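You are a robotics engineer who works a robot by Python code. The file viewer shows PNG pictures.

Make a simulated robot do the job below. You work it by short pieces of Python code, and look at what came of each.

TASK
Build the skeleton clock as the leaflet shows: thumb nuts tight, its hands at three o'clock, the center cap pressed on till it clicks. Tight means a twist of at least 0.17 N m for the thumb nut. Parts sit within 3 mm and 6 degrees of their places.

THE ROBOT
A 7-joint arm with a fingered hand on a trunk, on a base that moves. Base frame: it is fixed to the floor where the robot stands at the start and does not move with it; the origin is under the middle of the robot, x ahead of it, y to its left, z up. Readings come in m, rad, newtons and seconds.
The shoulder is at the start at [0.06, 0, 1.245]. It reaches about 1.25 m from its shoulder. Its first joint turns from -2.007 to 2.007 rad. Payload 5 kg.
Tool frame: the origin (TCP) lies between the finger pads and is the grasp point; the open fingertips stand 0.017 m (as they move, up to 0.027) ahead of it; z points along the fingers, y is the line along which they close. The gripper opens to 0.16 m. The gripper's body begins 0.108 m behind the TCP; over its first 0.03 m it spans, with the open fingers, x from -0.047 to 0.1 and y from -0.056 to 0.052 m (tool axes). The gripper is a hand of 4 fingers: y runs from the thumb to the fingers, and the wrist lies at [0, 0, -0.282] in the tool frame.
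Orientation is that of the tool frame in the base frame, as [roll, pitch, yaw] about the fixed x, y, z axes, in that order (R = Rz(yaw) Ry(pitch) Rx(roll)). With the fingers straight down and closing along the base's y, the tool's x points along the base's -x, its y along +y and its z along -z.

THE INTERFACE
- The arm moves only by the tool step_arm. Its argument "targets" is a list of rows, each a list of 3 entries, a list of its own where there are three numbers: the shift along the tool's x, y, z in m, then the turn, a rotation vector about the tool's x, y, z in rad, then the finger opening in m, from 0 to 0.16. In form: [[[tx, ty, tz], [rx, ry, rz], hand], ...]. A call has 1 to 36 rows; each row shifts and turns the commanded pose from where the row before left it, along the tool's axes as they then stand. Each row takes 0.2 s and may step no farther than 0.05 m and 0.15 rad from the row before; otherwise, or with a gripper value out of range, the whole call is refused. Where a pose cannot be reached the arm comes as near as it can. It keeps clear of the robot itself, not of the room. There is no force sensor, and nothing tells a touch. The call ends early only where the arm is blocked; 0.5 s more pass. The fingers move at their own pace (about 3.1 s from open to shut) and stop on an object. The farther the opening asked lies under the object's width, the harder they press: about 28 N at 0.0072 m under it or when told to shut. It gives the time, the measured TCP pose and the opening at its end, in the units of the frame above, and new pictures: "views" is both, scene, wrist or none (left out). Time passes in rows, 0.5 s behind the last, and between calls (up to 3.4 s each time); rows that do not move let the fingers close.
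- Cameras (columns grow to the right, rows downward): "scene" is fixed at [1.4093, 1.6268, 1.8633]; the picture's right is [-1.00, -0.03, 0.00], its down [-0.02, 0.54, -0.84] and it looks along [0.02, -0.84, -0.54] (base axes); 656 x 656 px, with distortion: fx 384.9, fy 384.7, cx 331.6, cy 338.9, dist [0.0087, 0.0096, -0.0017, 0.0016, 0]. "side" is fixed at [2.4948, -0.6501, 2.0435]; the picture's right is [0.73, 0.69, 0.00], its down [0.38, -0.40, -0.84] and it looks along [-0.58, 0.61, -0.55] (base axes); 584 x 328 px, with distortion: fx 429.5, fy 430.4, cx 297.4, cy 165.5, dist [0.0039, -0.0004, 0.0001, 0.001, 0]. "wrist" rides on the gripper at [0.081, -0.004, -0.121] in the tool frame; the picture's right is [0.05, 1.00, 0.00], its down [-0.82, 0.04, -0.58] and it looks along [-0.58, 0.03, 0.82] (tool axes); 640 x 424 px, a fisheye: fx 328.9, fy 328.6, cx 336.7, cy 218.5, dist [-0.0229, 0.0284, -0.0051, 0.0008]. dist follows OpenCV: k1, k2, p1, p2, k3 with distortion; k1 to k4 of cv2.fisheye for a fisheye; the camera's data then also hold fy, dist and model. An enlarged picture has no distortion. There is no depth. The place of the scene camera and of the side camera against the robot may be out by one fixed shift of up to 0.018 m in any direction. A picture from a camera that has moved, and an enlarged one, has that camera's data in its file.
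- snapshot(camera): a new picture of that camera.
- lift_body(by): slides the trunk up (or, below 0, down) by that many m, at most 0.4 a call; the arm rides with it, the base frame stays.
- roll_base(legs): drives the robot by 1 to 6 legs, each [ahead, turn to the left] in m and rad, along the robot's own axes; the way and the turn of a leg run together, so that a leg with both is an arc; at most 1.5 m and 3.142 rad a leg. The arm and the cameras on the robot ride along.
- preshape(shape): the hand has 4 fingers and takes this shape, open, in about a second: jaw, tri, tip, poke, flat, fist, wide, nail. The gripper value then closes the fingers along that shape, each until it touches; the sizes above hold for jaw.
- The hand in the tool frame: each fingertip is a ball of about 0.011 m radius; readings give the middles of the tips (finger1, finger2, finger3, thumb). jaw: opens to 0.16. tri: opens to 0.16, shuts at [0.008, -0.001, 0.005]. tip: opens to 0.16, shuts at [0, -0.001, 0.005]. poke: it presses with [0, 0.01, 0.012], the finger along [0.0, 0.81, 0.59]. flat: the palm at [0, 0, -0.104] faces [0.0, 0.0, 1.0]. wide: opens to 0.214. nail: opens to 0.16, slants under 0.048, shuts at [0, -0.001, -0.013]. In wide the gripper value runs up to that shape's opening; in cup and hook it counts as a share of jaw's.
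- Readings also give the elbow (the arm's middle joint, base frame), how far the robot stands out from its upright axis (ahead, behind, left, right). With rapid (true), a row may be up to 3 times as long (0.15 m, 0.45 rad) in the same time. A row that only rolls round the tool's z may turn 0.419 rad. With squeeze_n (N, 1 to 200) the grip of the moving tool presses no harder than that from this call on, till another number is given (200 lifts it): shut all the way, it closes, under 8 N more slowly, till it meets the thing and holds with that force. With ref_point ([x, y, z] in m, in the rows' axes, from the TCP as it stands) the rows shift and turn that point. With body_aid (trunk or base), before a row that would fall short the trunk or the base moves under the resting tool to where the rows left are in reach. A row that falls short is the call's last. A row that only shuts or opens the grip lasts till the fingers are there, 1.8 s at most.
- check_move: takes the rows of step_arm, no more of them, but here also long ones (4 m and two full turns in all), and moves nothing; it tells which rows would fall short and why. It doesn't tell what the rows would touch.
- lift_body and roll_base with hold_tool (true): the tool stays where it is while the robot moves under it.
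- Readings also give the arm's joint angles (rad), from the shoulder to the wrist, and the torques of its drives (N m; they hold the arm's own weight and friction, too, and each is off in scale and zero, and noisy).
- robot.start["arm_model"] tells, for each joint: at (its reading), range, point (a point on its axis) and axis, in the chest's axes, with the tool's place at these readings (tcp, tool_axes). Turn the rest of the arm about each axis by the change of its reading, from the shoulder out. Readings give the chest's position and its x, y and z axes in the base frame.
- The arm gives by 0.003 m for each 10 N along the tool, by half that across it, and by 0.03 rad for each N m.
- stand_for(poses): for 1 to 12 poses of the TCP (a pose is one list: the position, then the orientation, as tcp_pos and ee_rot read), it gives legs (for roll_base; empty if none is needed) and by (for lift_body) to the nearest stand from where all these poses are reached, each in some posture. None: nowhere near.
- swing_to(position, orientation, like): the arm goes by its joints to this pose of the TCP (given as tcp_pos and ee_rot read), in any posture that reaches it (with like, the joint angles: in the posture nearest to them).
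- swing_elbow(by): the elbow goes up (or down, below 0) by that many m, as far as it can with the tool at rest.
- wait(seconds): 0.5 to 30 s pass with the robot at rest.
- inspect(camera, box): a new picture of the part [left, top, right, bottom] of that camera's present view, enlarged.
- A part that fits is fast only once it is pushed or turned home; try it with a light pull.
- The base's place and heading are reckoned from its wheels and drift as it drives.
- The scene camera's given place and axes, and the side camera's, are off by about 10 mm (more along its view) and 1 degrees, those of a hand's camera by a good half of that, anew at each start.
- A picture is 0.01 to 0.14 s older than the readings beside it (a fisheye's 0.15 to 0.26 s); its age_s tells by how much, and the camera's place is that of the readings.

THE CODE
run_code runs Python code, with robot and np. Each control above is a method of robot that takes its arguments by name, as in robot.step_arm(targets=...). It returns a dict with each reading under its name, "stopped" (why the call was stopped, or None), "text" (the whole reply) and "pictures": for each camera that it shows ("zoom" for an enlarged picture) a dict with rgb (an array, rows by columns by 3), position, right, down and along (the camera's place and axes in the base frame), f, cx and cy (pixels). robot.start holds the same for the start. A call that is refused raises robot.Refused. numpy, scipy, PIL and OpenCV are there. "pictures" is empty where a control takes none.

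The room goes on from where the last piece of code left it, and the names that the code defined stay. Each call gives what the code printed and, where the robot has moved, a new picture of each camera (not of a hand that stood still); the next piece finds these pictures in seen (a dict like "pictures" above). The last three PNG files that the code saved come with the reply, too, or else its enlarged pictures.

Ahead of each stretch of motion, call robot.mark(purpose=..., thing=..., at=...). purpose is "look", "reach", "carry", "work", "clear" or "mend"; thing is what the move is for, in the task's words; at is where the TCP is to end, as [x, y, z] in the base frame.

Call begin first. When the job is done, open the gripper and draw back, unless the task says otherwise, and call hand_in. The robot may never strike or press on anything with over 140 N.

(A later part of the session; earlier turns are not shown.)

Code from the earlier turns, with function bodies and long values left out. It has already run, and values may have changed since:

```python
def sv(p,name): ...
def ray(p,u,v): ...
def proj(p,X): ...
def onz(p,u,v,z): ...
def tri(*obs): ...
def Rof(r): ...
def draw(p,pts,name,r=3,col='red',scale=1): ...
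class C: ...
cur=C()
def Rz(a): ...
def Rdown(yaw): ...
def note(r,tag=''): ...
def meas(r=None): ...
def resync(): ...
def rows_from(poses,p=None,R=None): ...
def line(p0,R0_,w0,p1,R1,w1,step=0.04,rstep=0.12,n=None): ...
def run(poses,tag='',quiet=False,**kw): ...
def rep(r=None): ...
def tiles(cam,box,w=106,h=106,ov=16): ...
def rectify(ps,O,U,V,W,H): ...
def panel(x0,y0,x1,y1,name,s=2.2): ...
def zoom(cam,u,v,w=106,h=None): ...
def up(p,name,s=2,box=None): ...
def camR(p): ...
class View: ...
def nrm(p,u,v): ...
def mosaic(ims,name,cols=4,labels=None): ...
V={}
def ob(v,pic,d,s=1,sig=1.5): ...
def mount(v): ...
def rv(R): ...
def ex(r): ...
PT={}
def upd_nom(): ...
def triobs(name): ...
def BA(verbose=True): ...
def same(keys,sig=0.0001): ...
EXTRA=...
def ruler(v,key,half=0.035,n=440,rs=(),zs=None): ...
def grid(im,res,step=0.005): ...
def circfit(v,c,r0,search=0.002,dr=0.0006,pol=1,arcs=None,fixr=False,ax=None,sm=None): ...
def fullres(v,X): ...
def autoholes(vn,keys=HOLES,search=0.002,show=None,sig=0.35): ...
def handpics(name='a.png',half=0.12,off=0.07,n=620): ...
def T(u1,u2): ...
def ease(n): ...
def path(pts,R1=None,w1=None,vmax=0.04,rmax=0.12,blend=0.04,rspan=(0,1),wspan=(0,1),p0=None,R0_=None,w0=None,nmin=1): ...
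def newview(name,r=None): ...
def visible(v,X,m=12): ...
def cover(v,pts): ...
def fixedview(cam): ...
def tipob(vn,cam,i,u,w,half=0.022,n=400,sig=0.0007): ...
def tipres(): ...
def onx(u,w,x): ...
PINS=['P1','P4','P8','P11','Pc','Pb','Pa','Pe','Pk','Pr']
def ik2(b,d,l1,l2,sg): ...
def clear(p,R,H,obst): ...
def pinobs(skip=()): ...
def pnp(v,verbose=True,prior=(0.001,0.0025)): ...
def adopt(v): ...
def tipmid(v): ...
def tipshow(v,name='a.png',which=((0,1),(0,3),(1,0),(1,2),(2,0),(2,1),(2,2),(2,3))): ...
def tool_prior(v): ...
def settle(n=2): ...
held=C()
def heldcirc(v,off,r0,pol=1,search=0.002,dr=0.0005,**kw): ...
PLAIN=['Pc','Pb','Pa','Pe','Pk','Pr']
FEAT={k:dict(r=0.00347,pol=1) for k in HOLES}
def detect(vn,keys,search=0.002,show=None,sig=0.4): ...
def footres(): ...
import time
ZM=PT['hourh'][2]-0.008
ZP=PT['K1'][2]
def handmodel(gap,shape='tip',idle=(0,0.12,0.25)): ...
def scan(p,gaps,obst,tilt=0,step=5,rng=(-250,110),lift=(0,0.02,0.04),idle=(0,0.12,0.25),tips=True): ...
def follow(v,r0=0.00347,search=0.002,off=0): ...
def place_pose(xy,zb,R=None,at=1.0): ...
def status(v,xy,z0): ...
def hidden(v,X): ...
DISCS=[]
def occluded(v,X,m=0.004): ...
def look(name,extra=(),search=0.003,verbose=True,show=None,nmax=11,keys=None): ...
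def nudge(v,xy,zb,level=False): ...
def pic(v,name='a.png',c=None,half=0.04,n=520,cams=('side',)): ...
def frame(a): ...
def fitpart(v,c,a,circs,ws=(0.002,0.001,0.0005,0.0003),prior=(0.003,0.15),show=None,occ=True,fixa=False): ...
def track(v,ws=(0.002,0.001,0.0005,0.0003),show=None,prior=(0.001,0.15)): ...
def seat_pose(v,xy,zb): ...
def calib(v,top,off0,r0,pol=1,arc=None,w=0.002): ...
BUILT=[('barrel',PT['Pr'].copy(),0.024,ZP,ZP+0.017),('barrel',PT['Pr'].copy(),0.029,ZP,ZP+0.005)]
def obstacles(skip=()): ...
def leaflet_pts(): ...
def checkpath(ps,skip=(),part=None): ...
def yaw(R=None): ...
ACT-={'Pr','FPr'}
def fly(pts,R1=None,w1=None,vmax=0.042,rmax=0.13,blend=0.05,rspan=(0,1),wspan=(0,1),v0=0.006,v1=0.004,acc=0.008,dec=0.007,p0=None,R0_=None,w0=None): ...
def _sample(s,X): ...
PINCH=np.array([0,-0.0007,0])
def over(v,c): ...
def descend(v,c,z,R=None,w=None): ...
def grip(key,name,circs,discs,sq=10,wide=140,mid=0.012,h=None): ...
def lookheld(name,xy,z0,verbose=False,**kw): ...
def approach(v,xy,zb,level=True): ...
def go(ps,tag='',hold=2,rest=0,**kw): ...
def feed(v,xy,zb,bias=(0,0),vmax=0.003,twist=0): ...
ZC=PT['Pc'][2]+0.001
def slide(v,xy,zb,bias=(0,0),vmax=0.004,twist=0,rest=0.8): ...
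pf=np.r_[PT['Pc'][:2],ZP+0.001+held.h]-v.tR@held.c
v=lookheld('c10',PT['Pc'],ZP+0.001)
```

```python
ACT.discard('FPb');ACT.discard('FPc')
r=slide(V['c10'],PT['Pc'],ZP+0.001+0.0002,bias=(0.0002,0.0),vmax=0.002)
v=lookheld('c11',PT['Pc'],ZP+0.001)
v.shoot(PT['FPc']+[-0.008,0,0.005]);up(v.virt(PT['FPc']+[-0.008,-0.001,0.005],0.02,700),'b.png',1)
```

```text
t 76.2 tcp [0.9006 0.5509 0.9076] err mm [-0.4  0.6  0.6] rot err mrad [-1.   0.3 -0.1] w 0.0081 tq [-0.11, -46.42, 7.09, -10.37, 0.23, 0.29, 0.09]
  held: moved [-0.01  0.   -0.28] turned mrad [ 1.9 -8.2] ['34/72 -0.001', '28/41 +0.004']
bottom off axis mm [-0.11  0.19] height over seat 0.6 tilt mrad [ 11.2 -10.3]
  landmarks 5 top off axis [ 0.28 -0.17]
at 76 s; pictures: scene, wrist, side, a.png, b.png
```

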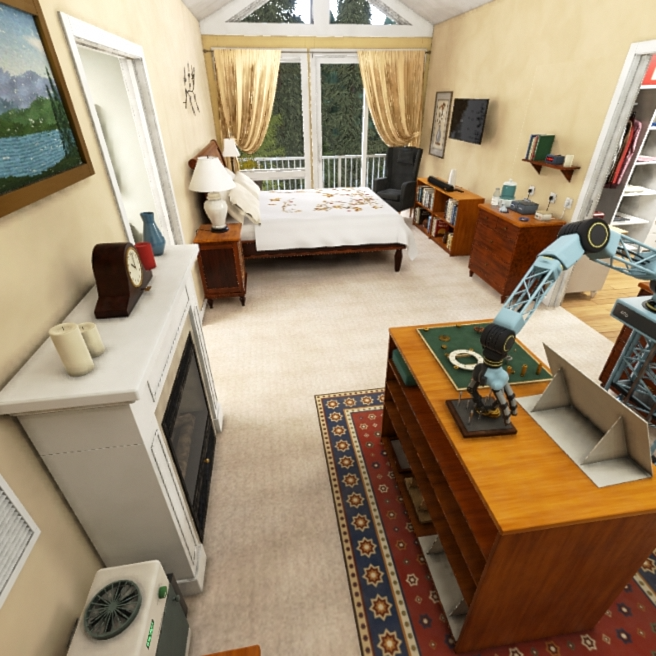

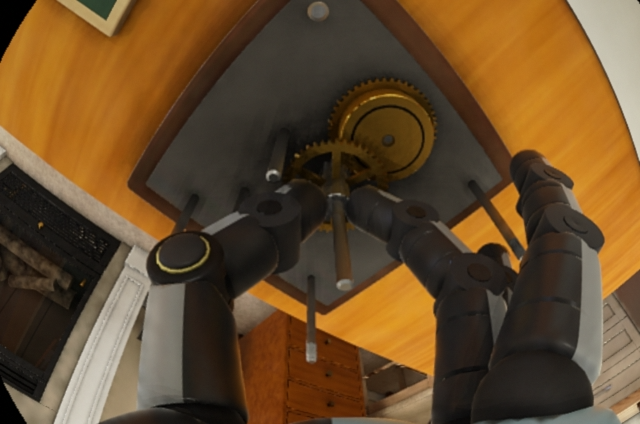

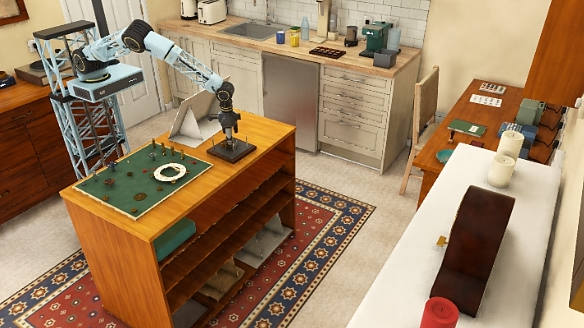

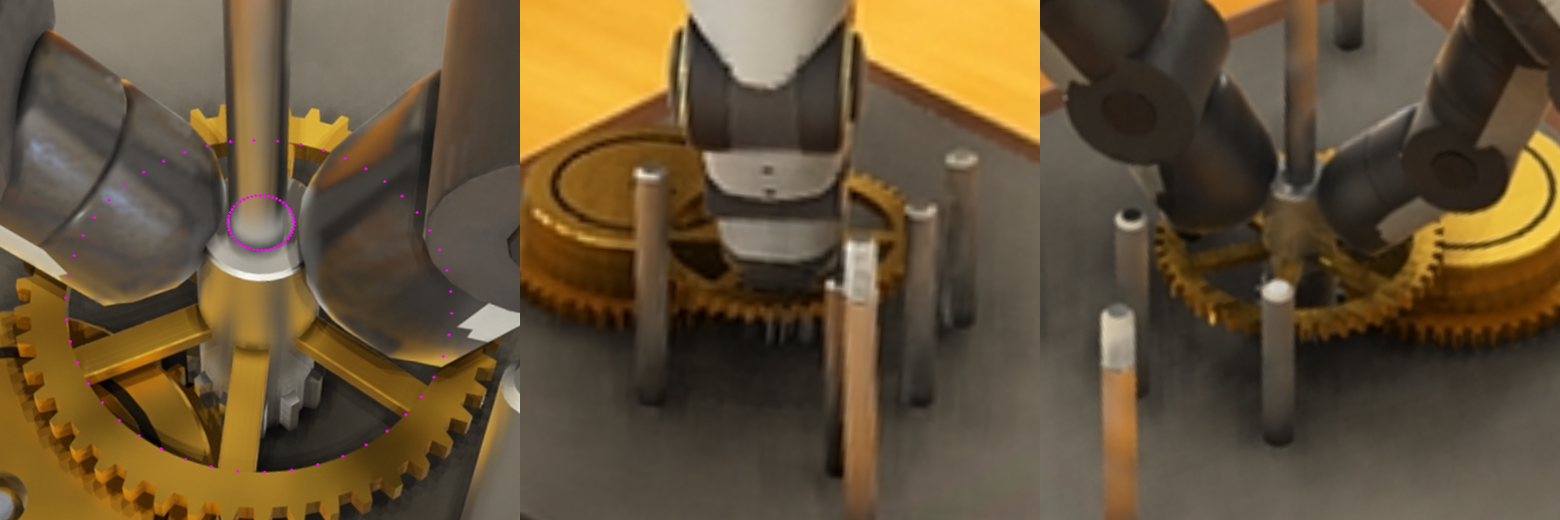

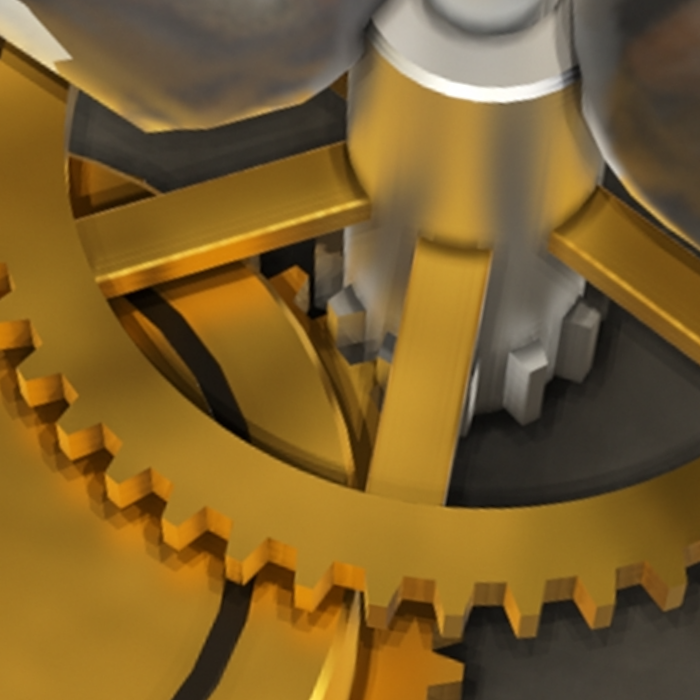

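```python
def release(thing,w):
    robot.mark(purpose='clear',thing=thing,at=list(cur.p+[0,0,0.1]))
    r=go([(cur.p,cur.R,w)],'open',hold=0,rest=0.5);held.on=False;return r
def seated(name,pin,top,search=(0.002,0.001,0.0005,0.0003)):
    v=look(name,extra=[np.r_[PT[pin][:2],top]],verbose=False)
    if held.wide: v.shoot(np.r_[PT[pin][:2],top-held.mid],held.wide)
    sh=[];c,a,info=fitpart(v,np.r_[PT[pin][:2],top],np.array([0,0,1.]),held.circs,ws=search,show=sh,prior=(0.001,0.05))
    print('let go: top off axis',np.round((c-PT[pin])[:2]*1e3,2),'top over plate',round((c[2]-ZP)*1e3,2),'bottom',round((c[2]-held.h-ZP)*1e3,2),'tilt',np.round(a[:2]*1e3,1),info)
    for cam in ('side','scene'):
        f=fixedview(cam);f.shoot(c);sh.append(f.virt(c-[0,0,0.01],0.06,520))
    mosaic(sh,'a.png',3);return v,c
r=release('center wheel',0.024)
v,c=seated('c12','Pc',ZP+0.036)
BUILT+=[('center',PT['Pc'].copy(),0.007,ZP,ZP+0.036),('center',PT['Pc'].copy(),0.028,ZP+0.018,ZP+0.021)];DISCS.append((np.r_[PT['Pc'][:2],ZP+0.021],0.028))
def wheel(key,vns,offs,rs):
    for vn in vns:
        best=[]
        for o_ in offs:
            for r_ in rs:
                q=calib(V[vn],PT[key],o_,r_,0,w=0.001);best.append((int(q[3][0].split('/')[0]),round(q[0]*1e3,2),round(q[1]*1e3,2),round(q[2],2)))
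        print(key,vn,round((PT[key][2]-ZM)*1e3,2),sorted(best)[::-1][:3])
wheel('copper',['w4','w7'],(0.010,0.012),(0.0165,0.0175,0.0185))
wheel('blue',['c0'],(0.010,0.012),(0.0195,0.0205,0.0215))
wheel('escape',['w3','c0'],(0.007,0.009),(0.011,0.012,0.013))
o=scan([*PT['Pk'][:2],ZP+0.001+0.026+0.0185],(0.008,0.024),obstacles(['Pk','Pr']),step=4);print([(q[0],q[1],q[2]) for q in o if q[1]>2])
```

```text
t 78.4 tcp [0.9004 0.5513 0.9065] err mm [-0.6  1.  -0.5] rot err mrad [-1.7  1.  -1.1] w 0.0241 tq [-0.36, -47.99, 7.7, -10.82, 0.24, 0.27, 0.08]
let go: top off axis [-0.07  0.39] top over plate 35.91 bottom 1.1 tilt [-1.1 -1.3] ['23/72 +0.040', '32/47 -0.002']
copper w4 36.91 [(65, np.float64(10.01), np.float64(17.98), np.float64(0.01)), (65, np.float64(10.01), np.float64(17.98), np.float64(0.01)), (65, np.float64(10.01), np.float64(17.98), np.float64(0.0))]
copper w7 36.91 [(64, np.float64(9.99), np.float64(17.96), np.float64(0.01)), (64, np.float64(9.99), np.float64(17.95), np.float64(0.01)), (64, np.float64(9.98), np.float64(17.95), np.float64(0.01))]
blue c0 50.84 [(56, np.float64(10.48), np.float64(21.0), np.float64(0.02)), (56, np.float64(10.48), np.float64(21.0), np.float64(0.01)), (56, np.float64(10.48), np.float64(21.0), np.float64(0.01))]
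escape w3 42.89 [(55, np.float64(9.67), np.float64(11.89), np.float64(0.01)), (55, np.float64(9.66), np.float64(11.89), np.float64(0.01)), (55, np.float64(9.65), np.float64(11.89), np.float64(0.01))]
escape c0 42.89 [(50, np.float64(8.98), np.float64(11.94), np.float64(0.02)), (50, np.float64(8.98), np.float64(11.94), np.float64(0.02)), (50, np.float64(8.98), np.float64(11.94), np.float64(0.01))]
[(-178.0, 2.7, 'center'), (-174.0, 2.2, 'Pe'), (-106.0, 4.2, 'Pe'), (-102.0, 5.8, 'Pe'), (-98.0, 7.4, 'Pe'), (-94.0, 7.7, 'center'), (-90.0, 7.6, 'center'), (-86.0, 7.5, 'center'), (-82.0, 7.5, 'center'), (-78.0, 5.4, 'P11'), (-74.0, 2.6, 'P11'), (74.0, 2.3, 'Pe'), (78.0, 3.1, 'P8'), (102.0, 2.8, 'P8'), (106.0, 2.8, 'P11')]
at 78 s; pictures: scene, wrist, side, a.png
```

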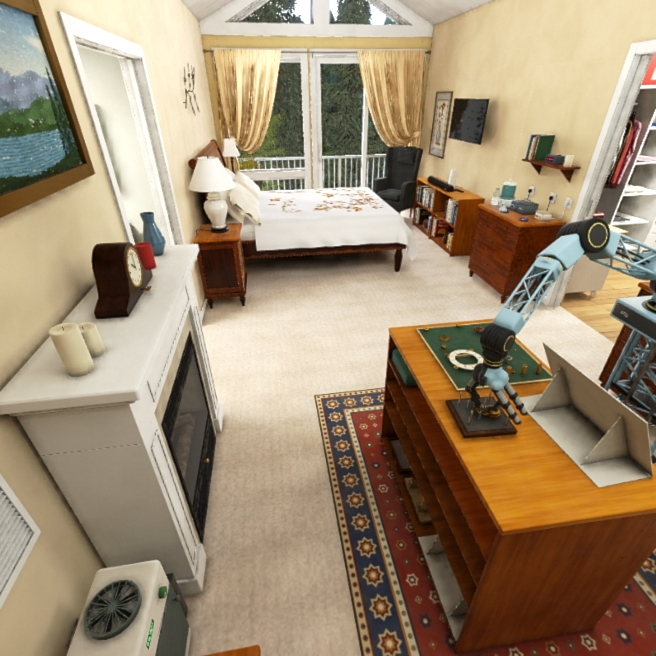

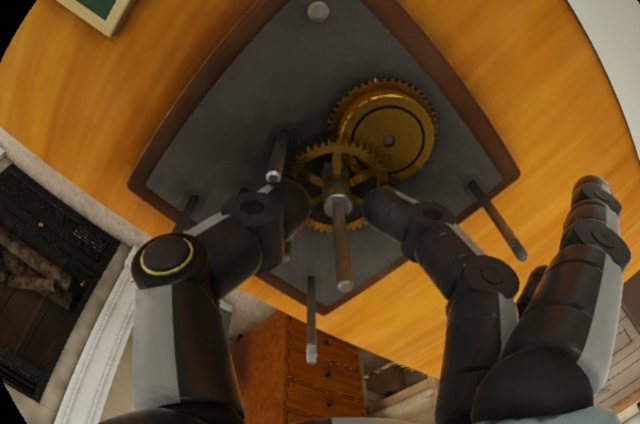

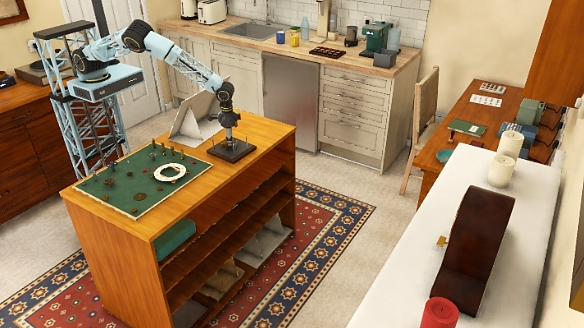

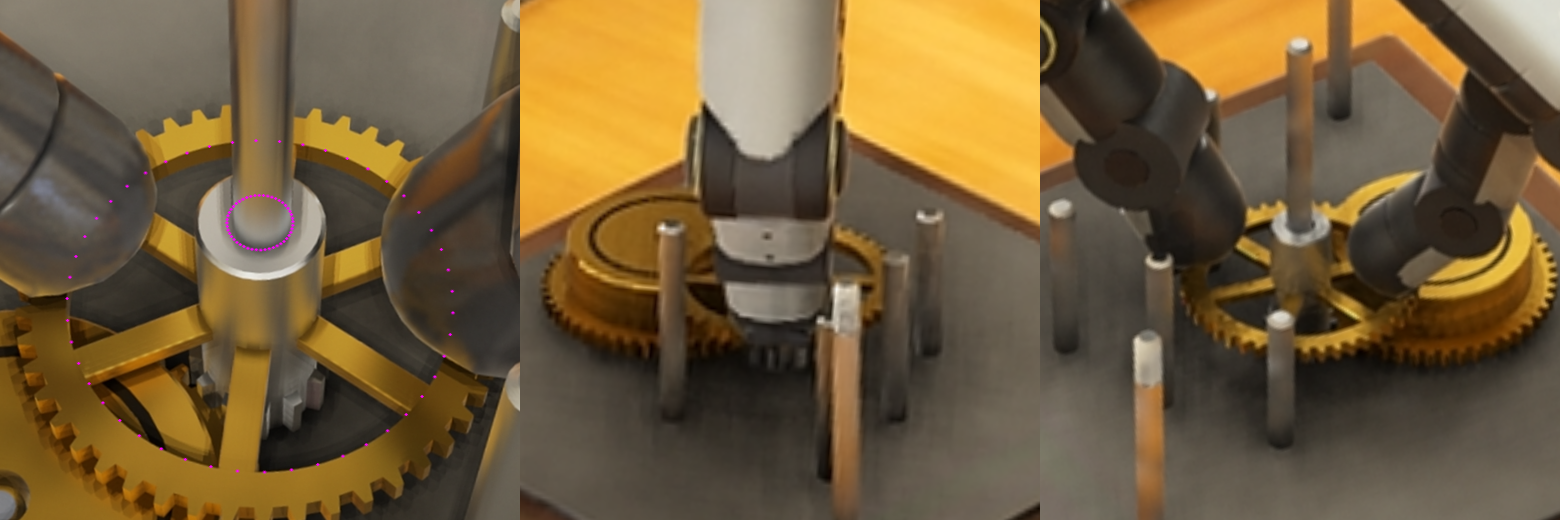

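```python
def addlm(key,X,r_=0.00347,pol=1): PT[key]=np.array(X,float);FEAT[key]=dict(r=r_,pol=pol);ACT.add(key)
for k in PLAIN[:-1]: addlm('T'+k,PT[k]+[0,0,0.001],0.002,0)
addlm('Bbarrel',np.r_[PT['Pr'][:2]+[0.00035,0.0004],ZP+0.0169],0.0189,1)
OLD={}
for k in ('b2','b4','b5','c2','c4','c5','c7','c10','c11','w9'): OLD[k]=V.pop(k)
for vn in ('b0','b1','b3','b6','b7','c3','c6','c8','c9','c12'):
    v=V[vn];detect(vn,[k for k in ['TPc','TPb','TPa','TPe','TPk'] if visible(v,PT[k]) and not occluded(v,PT[k],0.002)],search=0.0008)
    for k in list(v.obs):
        if k[0]=='T' and np.linalg.norm(v.norm(PT[k])[0]-v.obs[k][0])*np.linalg.norm(PT[k]-v.p)>0.0007: v.obs.pop(k)
    print(vn,[k for k in v.obs if k[0]=='T'],end=' ')
ACT.discard('Bbarrel');PT.pop('Bbarrel')
def topres(): return np.concatenate([(PT['T'+k]-PT[k]-[0,0,0.001])/[0.00003,0.00003,0.0001] for k in PLAIN[:-1]])
EXTRA.append(topres)
t0=time.time();BA();print(time.time()-t0);ZM=PT['hourh'][2]-0.008; ZP=PT['K1'][2];print(ZM,ZP)
for k in PINS: print(k,np.round((PT[k]-PT['FPc'])*1e3,2),round(np.linalg.norm((PT[k]-PT['FPc'])[:2])*1e3,2),end='; ')
```

```text
b0 ['TPb', 'TPa', 'TPk'] b1 ['TPk'] b3 ['TPc', 'TPb', 'TPa', 'TPe'] b6 ['TPc', 'TPb', 'TPa', 'TPe', 'TPk'] b7 ['TPc', 'TPb', 'TPa', 'TPe', 'TPk'] c3 ['TPb', 'TPa'] c6 ['TPb', 'TPa', 'TPe'] c8 ['TPb', 'TPa'] c9 ['TPc', 'TPb'] c12 ['TPc', 'TPb'] cost 73.2 n 566 HE dp mm [ 5.83 -1.66 -6.01] +- [0.23 0.22 0.33] dr mrad [ -2.4   8.8 -11.2] +- [0.5 0.7 0.8] odo [-0.9  1.8  6.1 -0.1  1.8  1. ]
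scene 34 rms 0.6 d [ -0.3   5.8   4.5 -10.4  -7.1   9. ] []
side 33 rms 0.8 d [ 5.6  4.5  0.6  0.3 -3.3 -7.7] []
w0 12 rms 0.41 d [ 0.7  5.8  0.3  2.1 -0.7  6.3] []
w1 17 rms 0.27 d [-0.6  5.3  1.3  0.5 -1.9  6.3] []
w2 17 rms 0.2 d [-0.6  2.2  0.3 -1.2 -1.   1. ] []
w3 31 rms 0.71 d [-0.2 -0.9 -1.2  1.9  0.9  0.4] []
w4 7 rms 0.43 d [-0.4  0.  -2.2  1.5  0.8  0.1] []
w5b 4 rms 0.29 d [-0.2 -0.   0.9  0.6  0.2 -0.4] []
w7 5 rms 0.13 d [ 0.1  0.4 -0.9  0.9 -0.6 -0.7] []
w8 4 rms 0.31 d [-0.5 -0.1  0.2  0.8  0.5 -0.3] []
b0 30 rms 0.47 d [ 0.6 -0.5  0.3 -0.7  0.5 -1.3] []
b1 19 rms 0.47 d [-0.8  1.2 -1.8 -2.8  2.   0.1] []
b3 13 rms 0.43 d [ 0.4  0.5 -0.4 -1.1 -0.1  0.6] []
b6 12 rms 0.31 d [ 0.   0.2  0.3  0.2 -0.5 -0.5] []
b7 11 rms 0.3 d [ 0.3  0.3  1.1 -0.2  0.5  0.9] []
c0 10 rms 0.26 d [-0.  -0.   0.4  0.2  0.2  0.8] []
c1 7 rms 0.3 d [ 0.6  0.2  0.6 -0.7 -0.7  0. ] []
c3 11 rms 0.39 d [-0.2 -0.5 -0.1  0.7 -0.3  1. ] []
c6 11 rms 0.4 d [-0.2 -0.3  0.9  0.2  0.5  1.3] []
c8 10 rms 0.31 d [ 0.4  0.2 -0.2 -0.3  0.1 -0. ] []
c9 10 rms 0.33 d [-0.4 -0.3  0.3  1.   0.4 -0.3] []
c12 8 rms 0.22 d [ 0.5 -0.3 -0.2  0.7 -0.2  0.1] []
4.852127313613892
0.8518810525367885 0.8667328468172641
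P1 [ 78.23 -39.6   70.  ] 87.68; P4 [-46.08 -75.11  69.98] 88.12; P8 [-64.86  59.58  70.  ] 88.07; P11 [64.41 59.47 70.02] 87.67; Pc [-0.   -0.   87.01] 0.0; Pb [  6.94 -35.4   50.02] 36.07; Pa [ 49.56 -22.41  41.01] 54.39; Pe [37.57  5.23 42.03] 37.94; Pk [18.59 29.64 36.03] 34.98; Pr [-36.63  -5.13  15.06] 36.99;
at 78 s; pictures: none, as the robot has not moved
```

```python
def uyaw(R=None):
    a_=yaw(R);return a_-360 if a_>112 else a_
def turn_to(deg,R=None):
    R=Rdown(np.radians(deg)) if R is None else R
    return (np.radians(deg-uyaw()),R)
def goto_part(key,z,deg,w,thing,rise=0.12,via=None,above=0.011,skip=('plate',),xy=None,dry=False,rspan=(0.25,0.88),hgt=0.085):
    R=Rdown(np.radians(deg));g=np.r_[PT[key][:2] if xy is None else xy,z]-R@PINCH;top=max(cur.p[2]+rise,1.0)
    via=[[0.85,0.33,min(top,1.02)]] if via is None else via
    ps=fly([np.r_[cur.p[:2],top]]+via+[g+[0,0,hgt],g+[0,0,above]],turn_to(deg),w,rspan=rspan,wspan=(0.25,0.6),v0=0.005)
    checkpath(ps,skip=skip);txt=robot.check_move(targets=rows_from(ps[:36]))['text'].split('\n')[0];print(txt)
    if dry or 'every row' not in txt: return None
    robot.mark(purpose='reach',thing=thing,at=list(g))
    r=go(ps,'to '+key,hold=0,rest=1.3);print(r['joint angles']);return r
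def descend(v,c,z,R=None,w=None):
    adopt(v);R=cur.R if R is None else R;tg=np.r_[c[:2],z]-R@PINCH;dz=cur.p[2]-tg[2]
    pts=[tg+[0,0,dz*0.5],tg] if dz>0.004 else [tg]
    return go(path(pts,R,w,vmax=0.005,blend=0.003,rspan=(0,0.6),nmin=2),'down',hold=0,rest=1.2)
def approach(v,xy,zb,level=True):
    adopt(v);tg,Rt=place_pose(xy,zb)
    if not level: Rt=cur.R;tg=np.r_[xy[:2],zb]-Rt@(held.c-held.a*held.h)
    return go(path([tg],Rt,vmax=0.003,nmin=2),'align',hold=0,rest=1.4)
adopt(V['c12']);zg=PT['copper'][2]-0.010+0.0178
goto_part('copper',zg,-90,0.028,'copper wheel',dry=True)
```

```text
rows 31 least clearance mm 3.2 center row 0 leaflet 91
every row is in reach
at 78 s; pictures: scene, wrist, side
```

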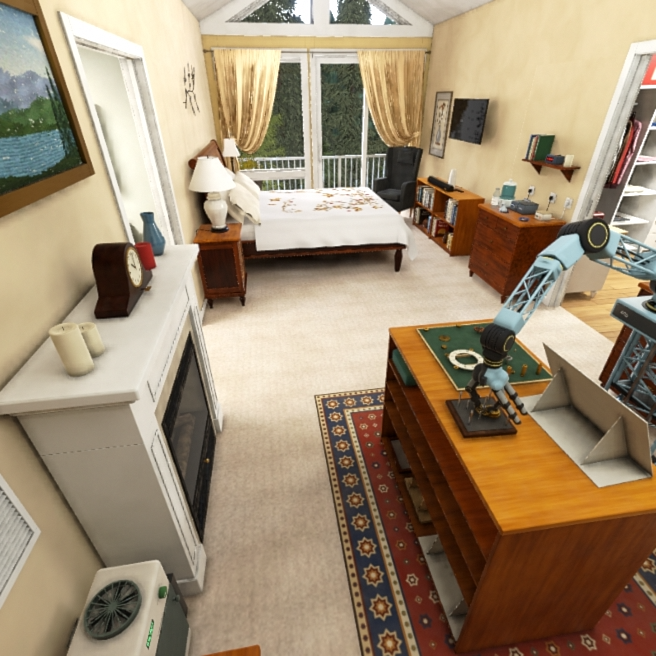

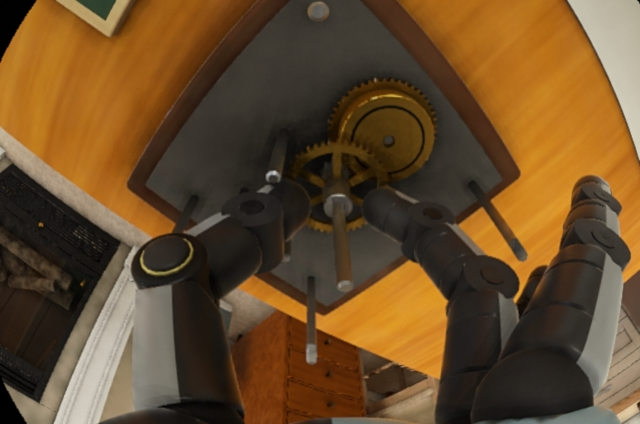

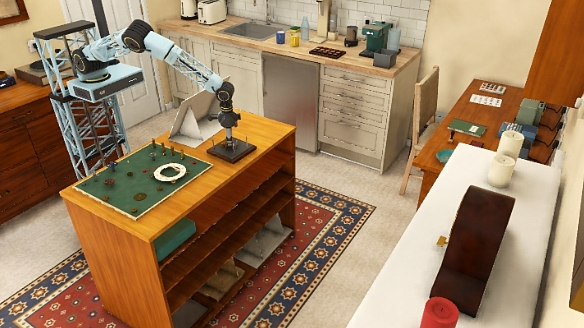

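```python
r=goto_part('copper',zg,-90,0.028,'copper wheel',rise=0.13)
v=look('k0',extra=[PT['copper']],verbose=False);over(v,PT['copper'])
r=descend(v,PT['copper'],zg,Rdown(np.radians(-90)),0.024)
v=look('k1',extra=[PT['copper']],verbose=False);d=over(v,PT['copper']);print(r['fingertips']);pic(v,c=PT['copper']-[0,0,0.005],cams=('side','scene'))
```

```text
rows 31 least clearance mm 3.2 center row 0 leaflet 94
every row is in reach
t 86.3 tcp [ 0.745  -0.0485  0.9098] err mm [-0.3  2.   2.2] rot err mrad [-1.  -0.6 -2.8] w 0.0266 tq [-0.32, -40.13, -3.67, -9.13, 0.07, 0.18, 0.06]
[0.595, 0.796, -0.072, 1.833, 0.094, 0.522, -0.524]
part off the pinch (tool x,y) mm [-2.03 -0.22] tcp over top 20.17 tilt [ 1.2 -0.1]
t 88.5 tcp [ 0.746  -0.0518  0.8972] err mm [ 0.7 -1.3  0.6] rot err mrad [-1.  -0.6 -2.8] w 0.0244 tq [-0.46, -40.49, -3.66, -8.95, 0.09, 0.2, 0.08]
part off the pinch (tool x,y) mm [1.08 0.  ] tcp over top 8.23 tilt [1.7 0.6]
[[0.0305, 0.1232, -0.013], [-0.0001, 0.0215, 0.0061], [-0.0297, 0.1241, -0.0152], [0.0002, -0.0244, 0.0035]]
at 88 s; pictures: scene, wrist, side, a.png
```

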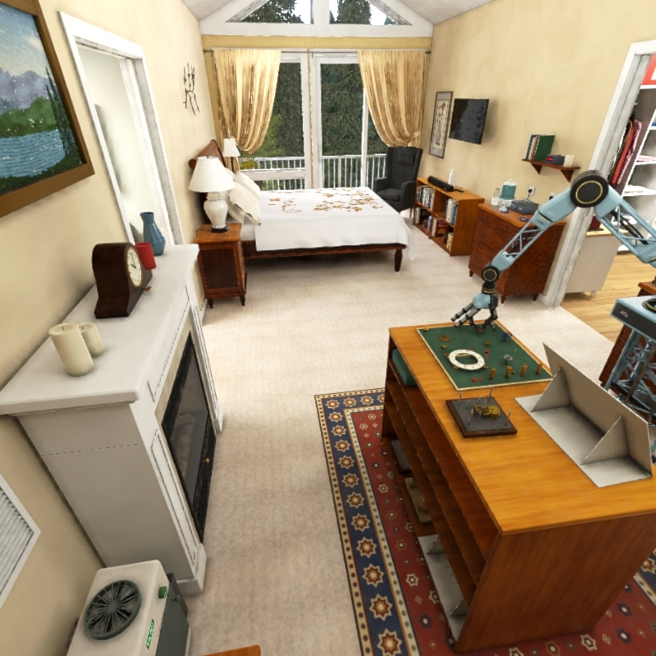

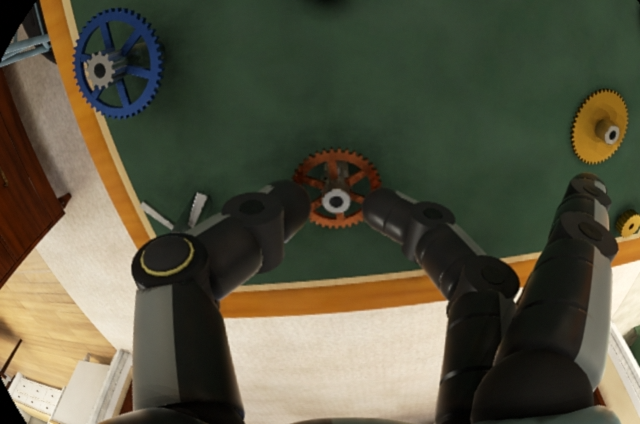

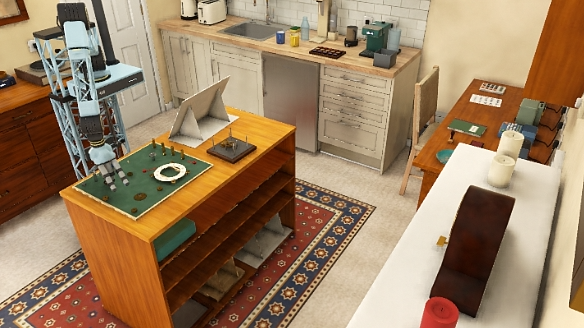

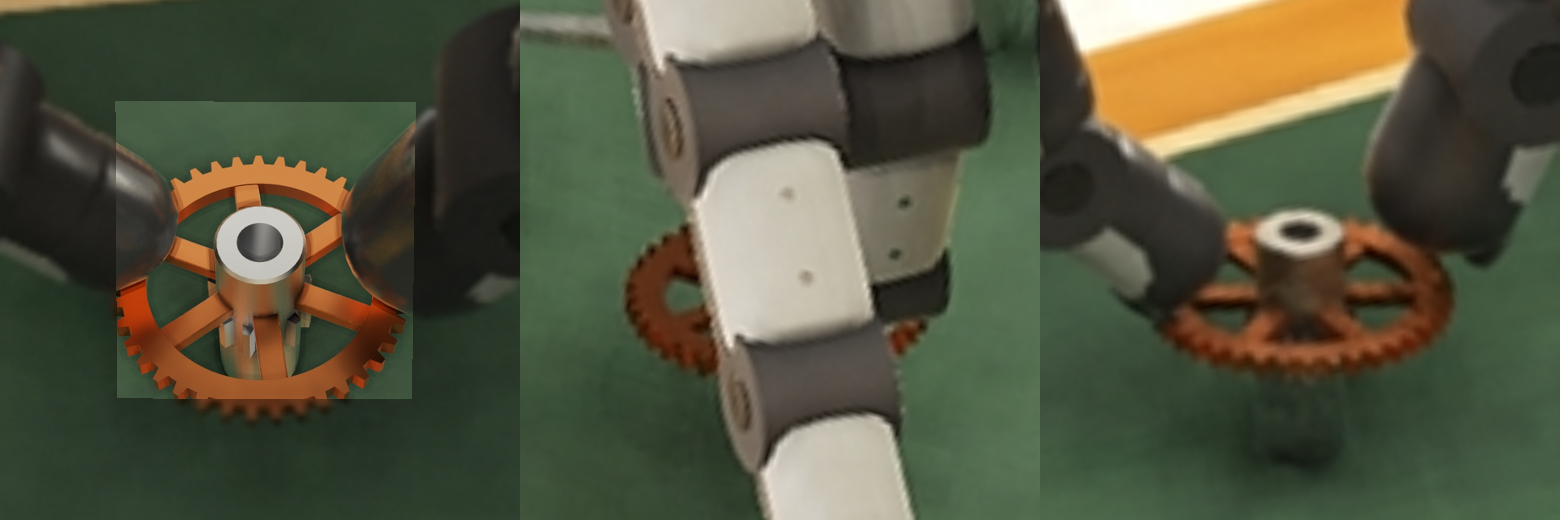

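```python
def trim(v,c,z,k=0.7,thr=0.0005):
    adopt(v);tg=np.r_[c[:2],z]-cur.R@PINCH;d=tg-cur.p
    if np.linalg.norm(d)>thr: go([(cur.p+d*[k,k,1],cur.R,cur.w)],'trim',hold=0,rest=0.6)
trim(V['k1'],PT['copper'],PT['copper'][2]+0.0075)
v,sh=grip('copper','k2',[(0,0.00348,0,None),(0.010,0.01797,0,None)],[(0,0.007),(0.010,0.024)],wide=125,mid=0.01)
f=fixedview('scene');f.shoot(PT['copper']);sh.append(f.virt(PT['copper']-[0,0,0.008],0.04,520));mosaic(sh,'a.png')
```

```text
t 89.4 tcp [ 0.7458 -0.0498  0.8964] err mm [0.5 1.  0.1] rot err mrad [-1.6 -0.9 -1.4] w 0.0245 tq [-0.33, -40.15, -3.53, -8.67, 0.06, 0.21, 0.06]
t 91.3 tcp [ 0.7458 -0.0497  0.8968] err mm [0.5 1.1 0.5] rot err mrad [-1.6  1.1 -1.4] w 0.0098 tq [-0.36, -39.35, -3.56, -8.75, 0.04, 0.2, 0.08]
[[0.0297, 0.107, -0.0016], [-0.0001, 0.0117, 0.0058], [-0.0303, 0.1044, -0.0005], [0.0002, -0.0172, 0.0027]]
  held: moved [ 0.09 -1.68 -0.65] turned mrad [ -1.9 -47.1] ['41/41 -0.014', '33/35 +0.009']
bottom off axis mm [0.06 0.16] height over seat 0.69 tilt mrad [-47.1  -1.8]
  top in tool [ 0.33 -2.39  7.81]
at 91 s; pictures: scene, wrist, side, a.png
```

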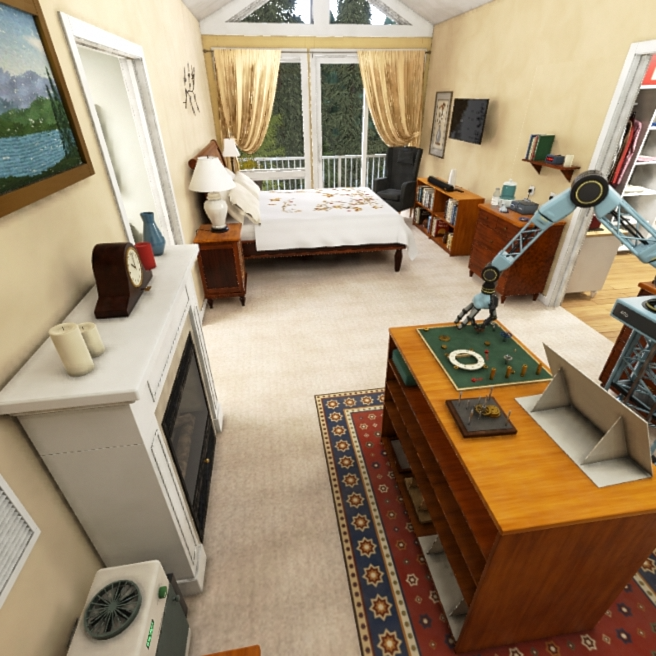

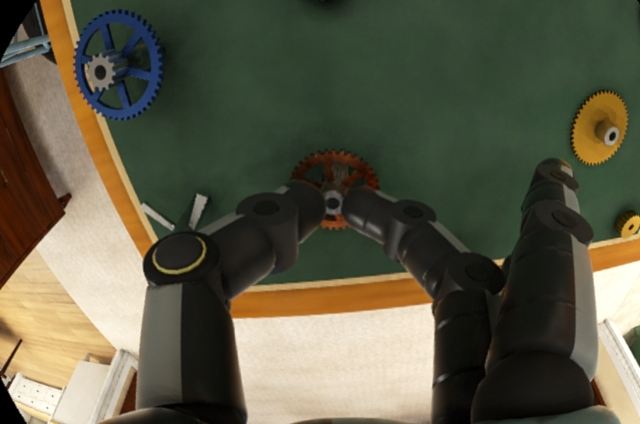

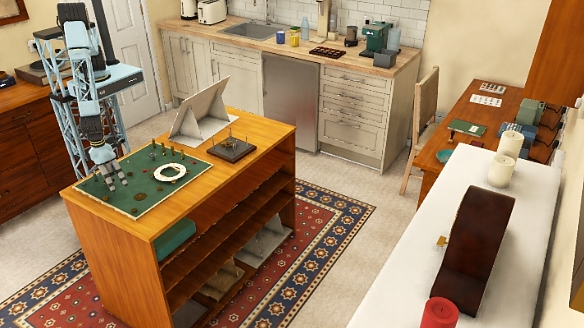

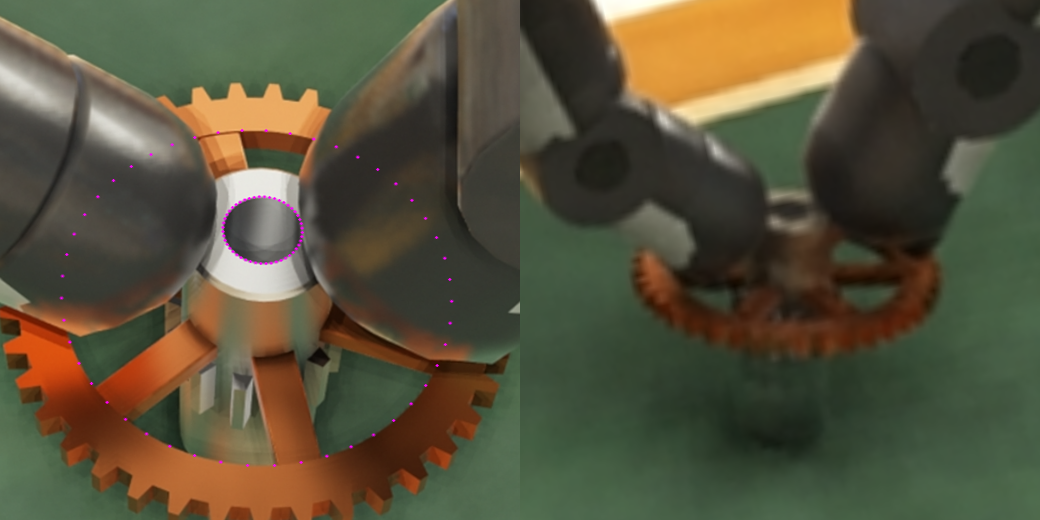

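```python
adopt(V['k2'])
robot.mark(purpose='carry',thing='copper wheel',at=[*PT['Pk'][:2],ZP+0.046])
r=go(path([cur.p+[0,0,0.012]],vmax=0.004),'lift',hold=0,rest=0.8)
v=lookheld('k3',PT['copper'],ZM)
```

```text
t 93.2 tcp [ 0.7455 -0.0514  0.9079] err mm [ 0.2 -0.7 -1.4] rot err mrad [-0.5 -0.6 -1.1] w 0.0001 tq [-0.3, -39.91, -3.6, -9.22, 0.06, 0.18, 0.1]
  held: moved [ 2.36  1.58 -1.53] turned mrad [ 34.3 156.6] ['9/34 +0.008']
bottom off axis mm [-3.78  1.42] height over seat 12.88 tilt mrad [108.7  31.8]
  landmarks 3 top off axis [0.24 2.6 ]
at 93 s; pictures: scene, wrist, side, a.png
```

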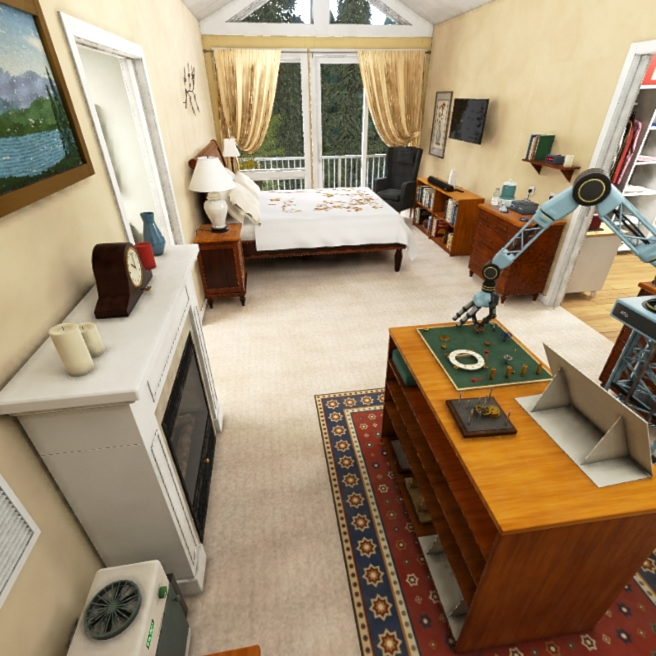

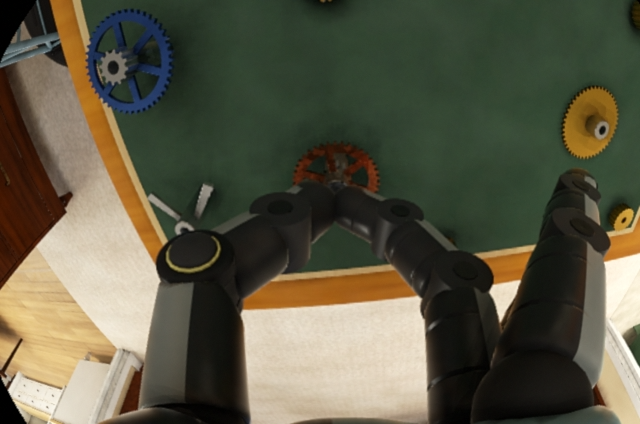

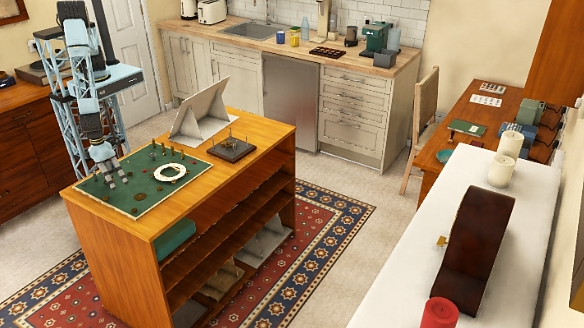

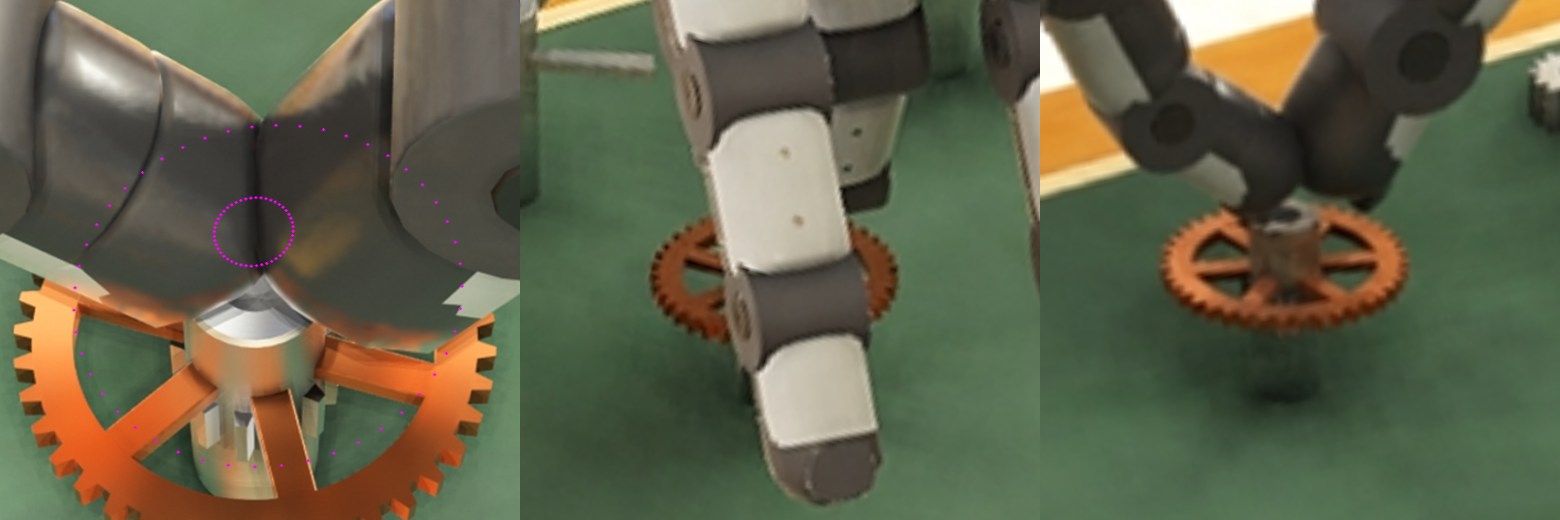

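```python
held.on=False
TILTX=0.04  # lowers the thumb so that both tip balls are level
def Rgrip(deg,tx=0,ty=0): return Rdown(np.radians(deg))@ex([tx,ty,0])
H,_=handmodel(0.046)
for s_ in (1,-1): X=np.array([[0,0.034,0.0065],[0,-0.036,0.004]])@Rgrip(0,s_*0.036).T;print(s_,X[:,2])
def scan2(c,gaps,obst,tx=0,ty=0,step=4,rng=(-250,110),lift=(0,0.01,0.02,0.04),lim=2,ref=(0,-0.001,0.0052)):
    out=[];Hs=[handmodel(g)[0] for g in gaps]
    for a_ in np.arange(rng[0],rng[1],step):
        R=Rgrip(a_,tx,ty);p=np.array(c)-R@ref
        b=min(clear(p+[0,0,l],R,H,obst) for H in Hs for l in lift)
        out.append((int(a_),round(float(b[0])*1e3,1),b[1]))
    print([q for q in out if q[1]>lim] or sorted(out,key=lambda t:-t[1])[:6])
for ty in (0,0.15,-0.15):
    print(ty,end=' ');scan2([*PT['Pk'][:2],ZP+0.001+0.025],(0.043,0.054),obstacles(['Pk','Pr']),tx=-0.036,ty=ty,lim=1)
print('escape')
OBe=obstacles(['Pk','Pr','Pe'])+[('copper',PT['Pk'],0.007,ZP,ZP+0.038),('copper',PT['Pk'],0.024,ZP+0.025,ZP+0.028)]
for ty in (0,0.15,-0.15):
    print(ty,end=' ');scan2([*PT['Pe'][:2],ZP+0.001+0.0325+0.002],(0.030,0.041),OBe,tx=-0.04,ty=ty,lim=1)
```

```text
1 [-0.0077 -0.0027]
-1 [-0.0053 -0.0053]
0 [(-106, 1.5, 'center'), (70, 2.0, 'Pe'), (74, 3.4, 'center'), (78, 1.7, 'center')]
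0.15 [(70, 2.1, 'Pe'), (74, 3.4, 'center'), (78, 1.6, 'center')]
-0.15 [(-110, 3.3, 'center'), (-106, 1.5, 'center'), (70, 1.9, 'Pe'), (74, 2.9, 'P8')]
escape
0 [(-234, -0.7, 'center'), (-50, -1.0, 'Pb'), (-54, -2.7, 'center'), (-230, -2.8, 'Pb'), (-46, -2.8, 'Pb'), (-18, -3.0, 'copper')]
0.15 [(-230, -0.7, 'Pb'), (-54, -2.6, 'center'), (-30, -2.6, 'P11'), (-50, -3.1, 'Pb'), (-34, -3.6, 'Pb'), (-10, -3.7, 'copper')]
-0.15 [(-50, -0.8, 'center'), (-46, -1.2, 'Pb'), (-234, -2.0, 'Pb'), (-22, -2.3, 'Pb'), (-42, -2.9, 'Pb'), (-18, -2.9, 'copper')]
at 93 s; pictures: none, as the robot has not moved
```

```python
scan2([*PT['Pk'][:2],ZP+0.001+0.025+0.002],(0.043,0.053),obstacles(['Pk','Pr']),tx=-0.036,step=1,rng=(-114,-100),lim=-5)
robot.mark(purpose='mend',thing='copper wheel',at=[*PT['copper'][:2],PT['copper'][2]-0.007])
v=V['k3'];adopt(v)
r=go(path([cur.p+[0,0,0.001]],Rgrip(-107,-0.036),0.060,rmax=0.06,nmin=6),'open',hold=0,rest=1.3);print(r['fingertips'])
v=look('k4',extra=[PT['copper']]);v.shoot(PT['copper']-[0,0,0.01],125)
sh=[];c,a,info=fitpart(v,PT['copper'],np.array([0,0,1.]),held.circs,ws=(0.003,0.0015,0.0007,0.0003),show=sh);print((c-PT['copper'])*1e3,a,info)
f=fixedview('scene');f.shoot(PT['copper']);sh.append(f.virt(PT['copper']-[0,0,0.008],0.05,520));mosaic(sh,'a.png')
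```

```text
[(-113, -4.9, 'P1'), (-112, -3.5, 'P1'), (-111, -2.2, 'P1'), (-110, -0.9, 'P1'), (-109, 0.5, 'P1'), (-108, 1.9, 'P1'), (-107, 2.7, 'center'), (-106, 2.3, 'center'), (-105, 1.8, 'center'), (-104, 1.4, 'center'), (-103, 1.0, 'center'), (-102, 0.6, 'center'), (-101, 0.2, 'center')]
t 97.0 tcp [ 0.745  -0.0504  0.9089] err mm [-0.6  0.2  0.1] rot err mrad [-1.1 -0.3  3.9] w 0.0588 tq [-0.41, -39.69, -4.7, -8.93, 0.04, 0.12, 0.07]
[[0.0294, 0.1247, -0.0157], [-0.0001, 0.04, 0.0058], [-0.0304, 0.1223, -0.0131], [0.0002, -0.0421, 0.0037]]
k4 pnp {'blue': 0.1, 'hourw': 0.1, 'pinion': 0.2} 
  true-read [ 0.7  0.1  0.1 -0.4 -0.7  0.3] sd [0.23 0.06 0.08 1.32 1.65 0.59] 
  true [ 0.7451 -0.0513  0.9088] true-cmd [-0.54 -0.78  0.03 -1.35 -0.36  3.81]
[ 0.2443 -0.0103 -0.0494] [ 0.0004 -0.0001  1.    ] ['72/72 -0.004', '63/72 -0.003']
at 97 s; pictures: scene, wrist, side, a.png
```

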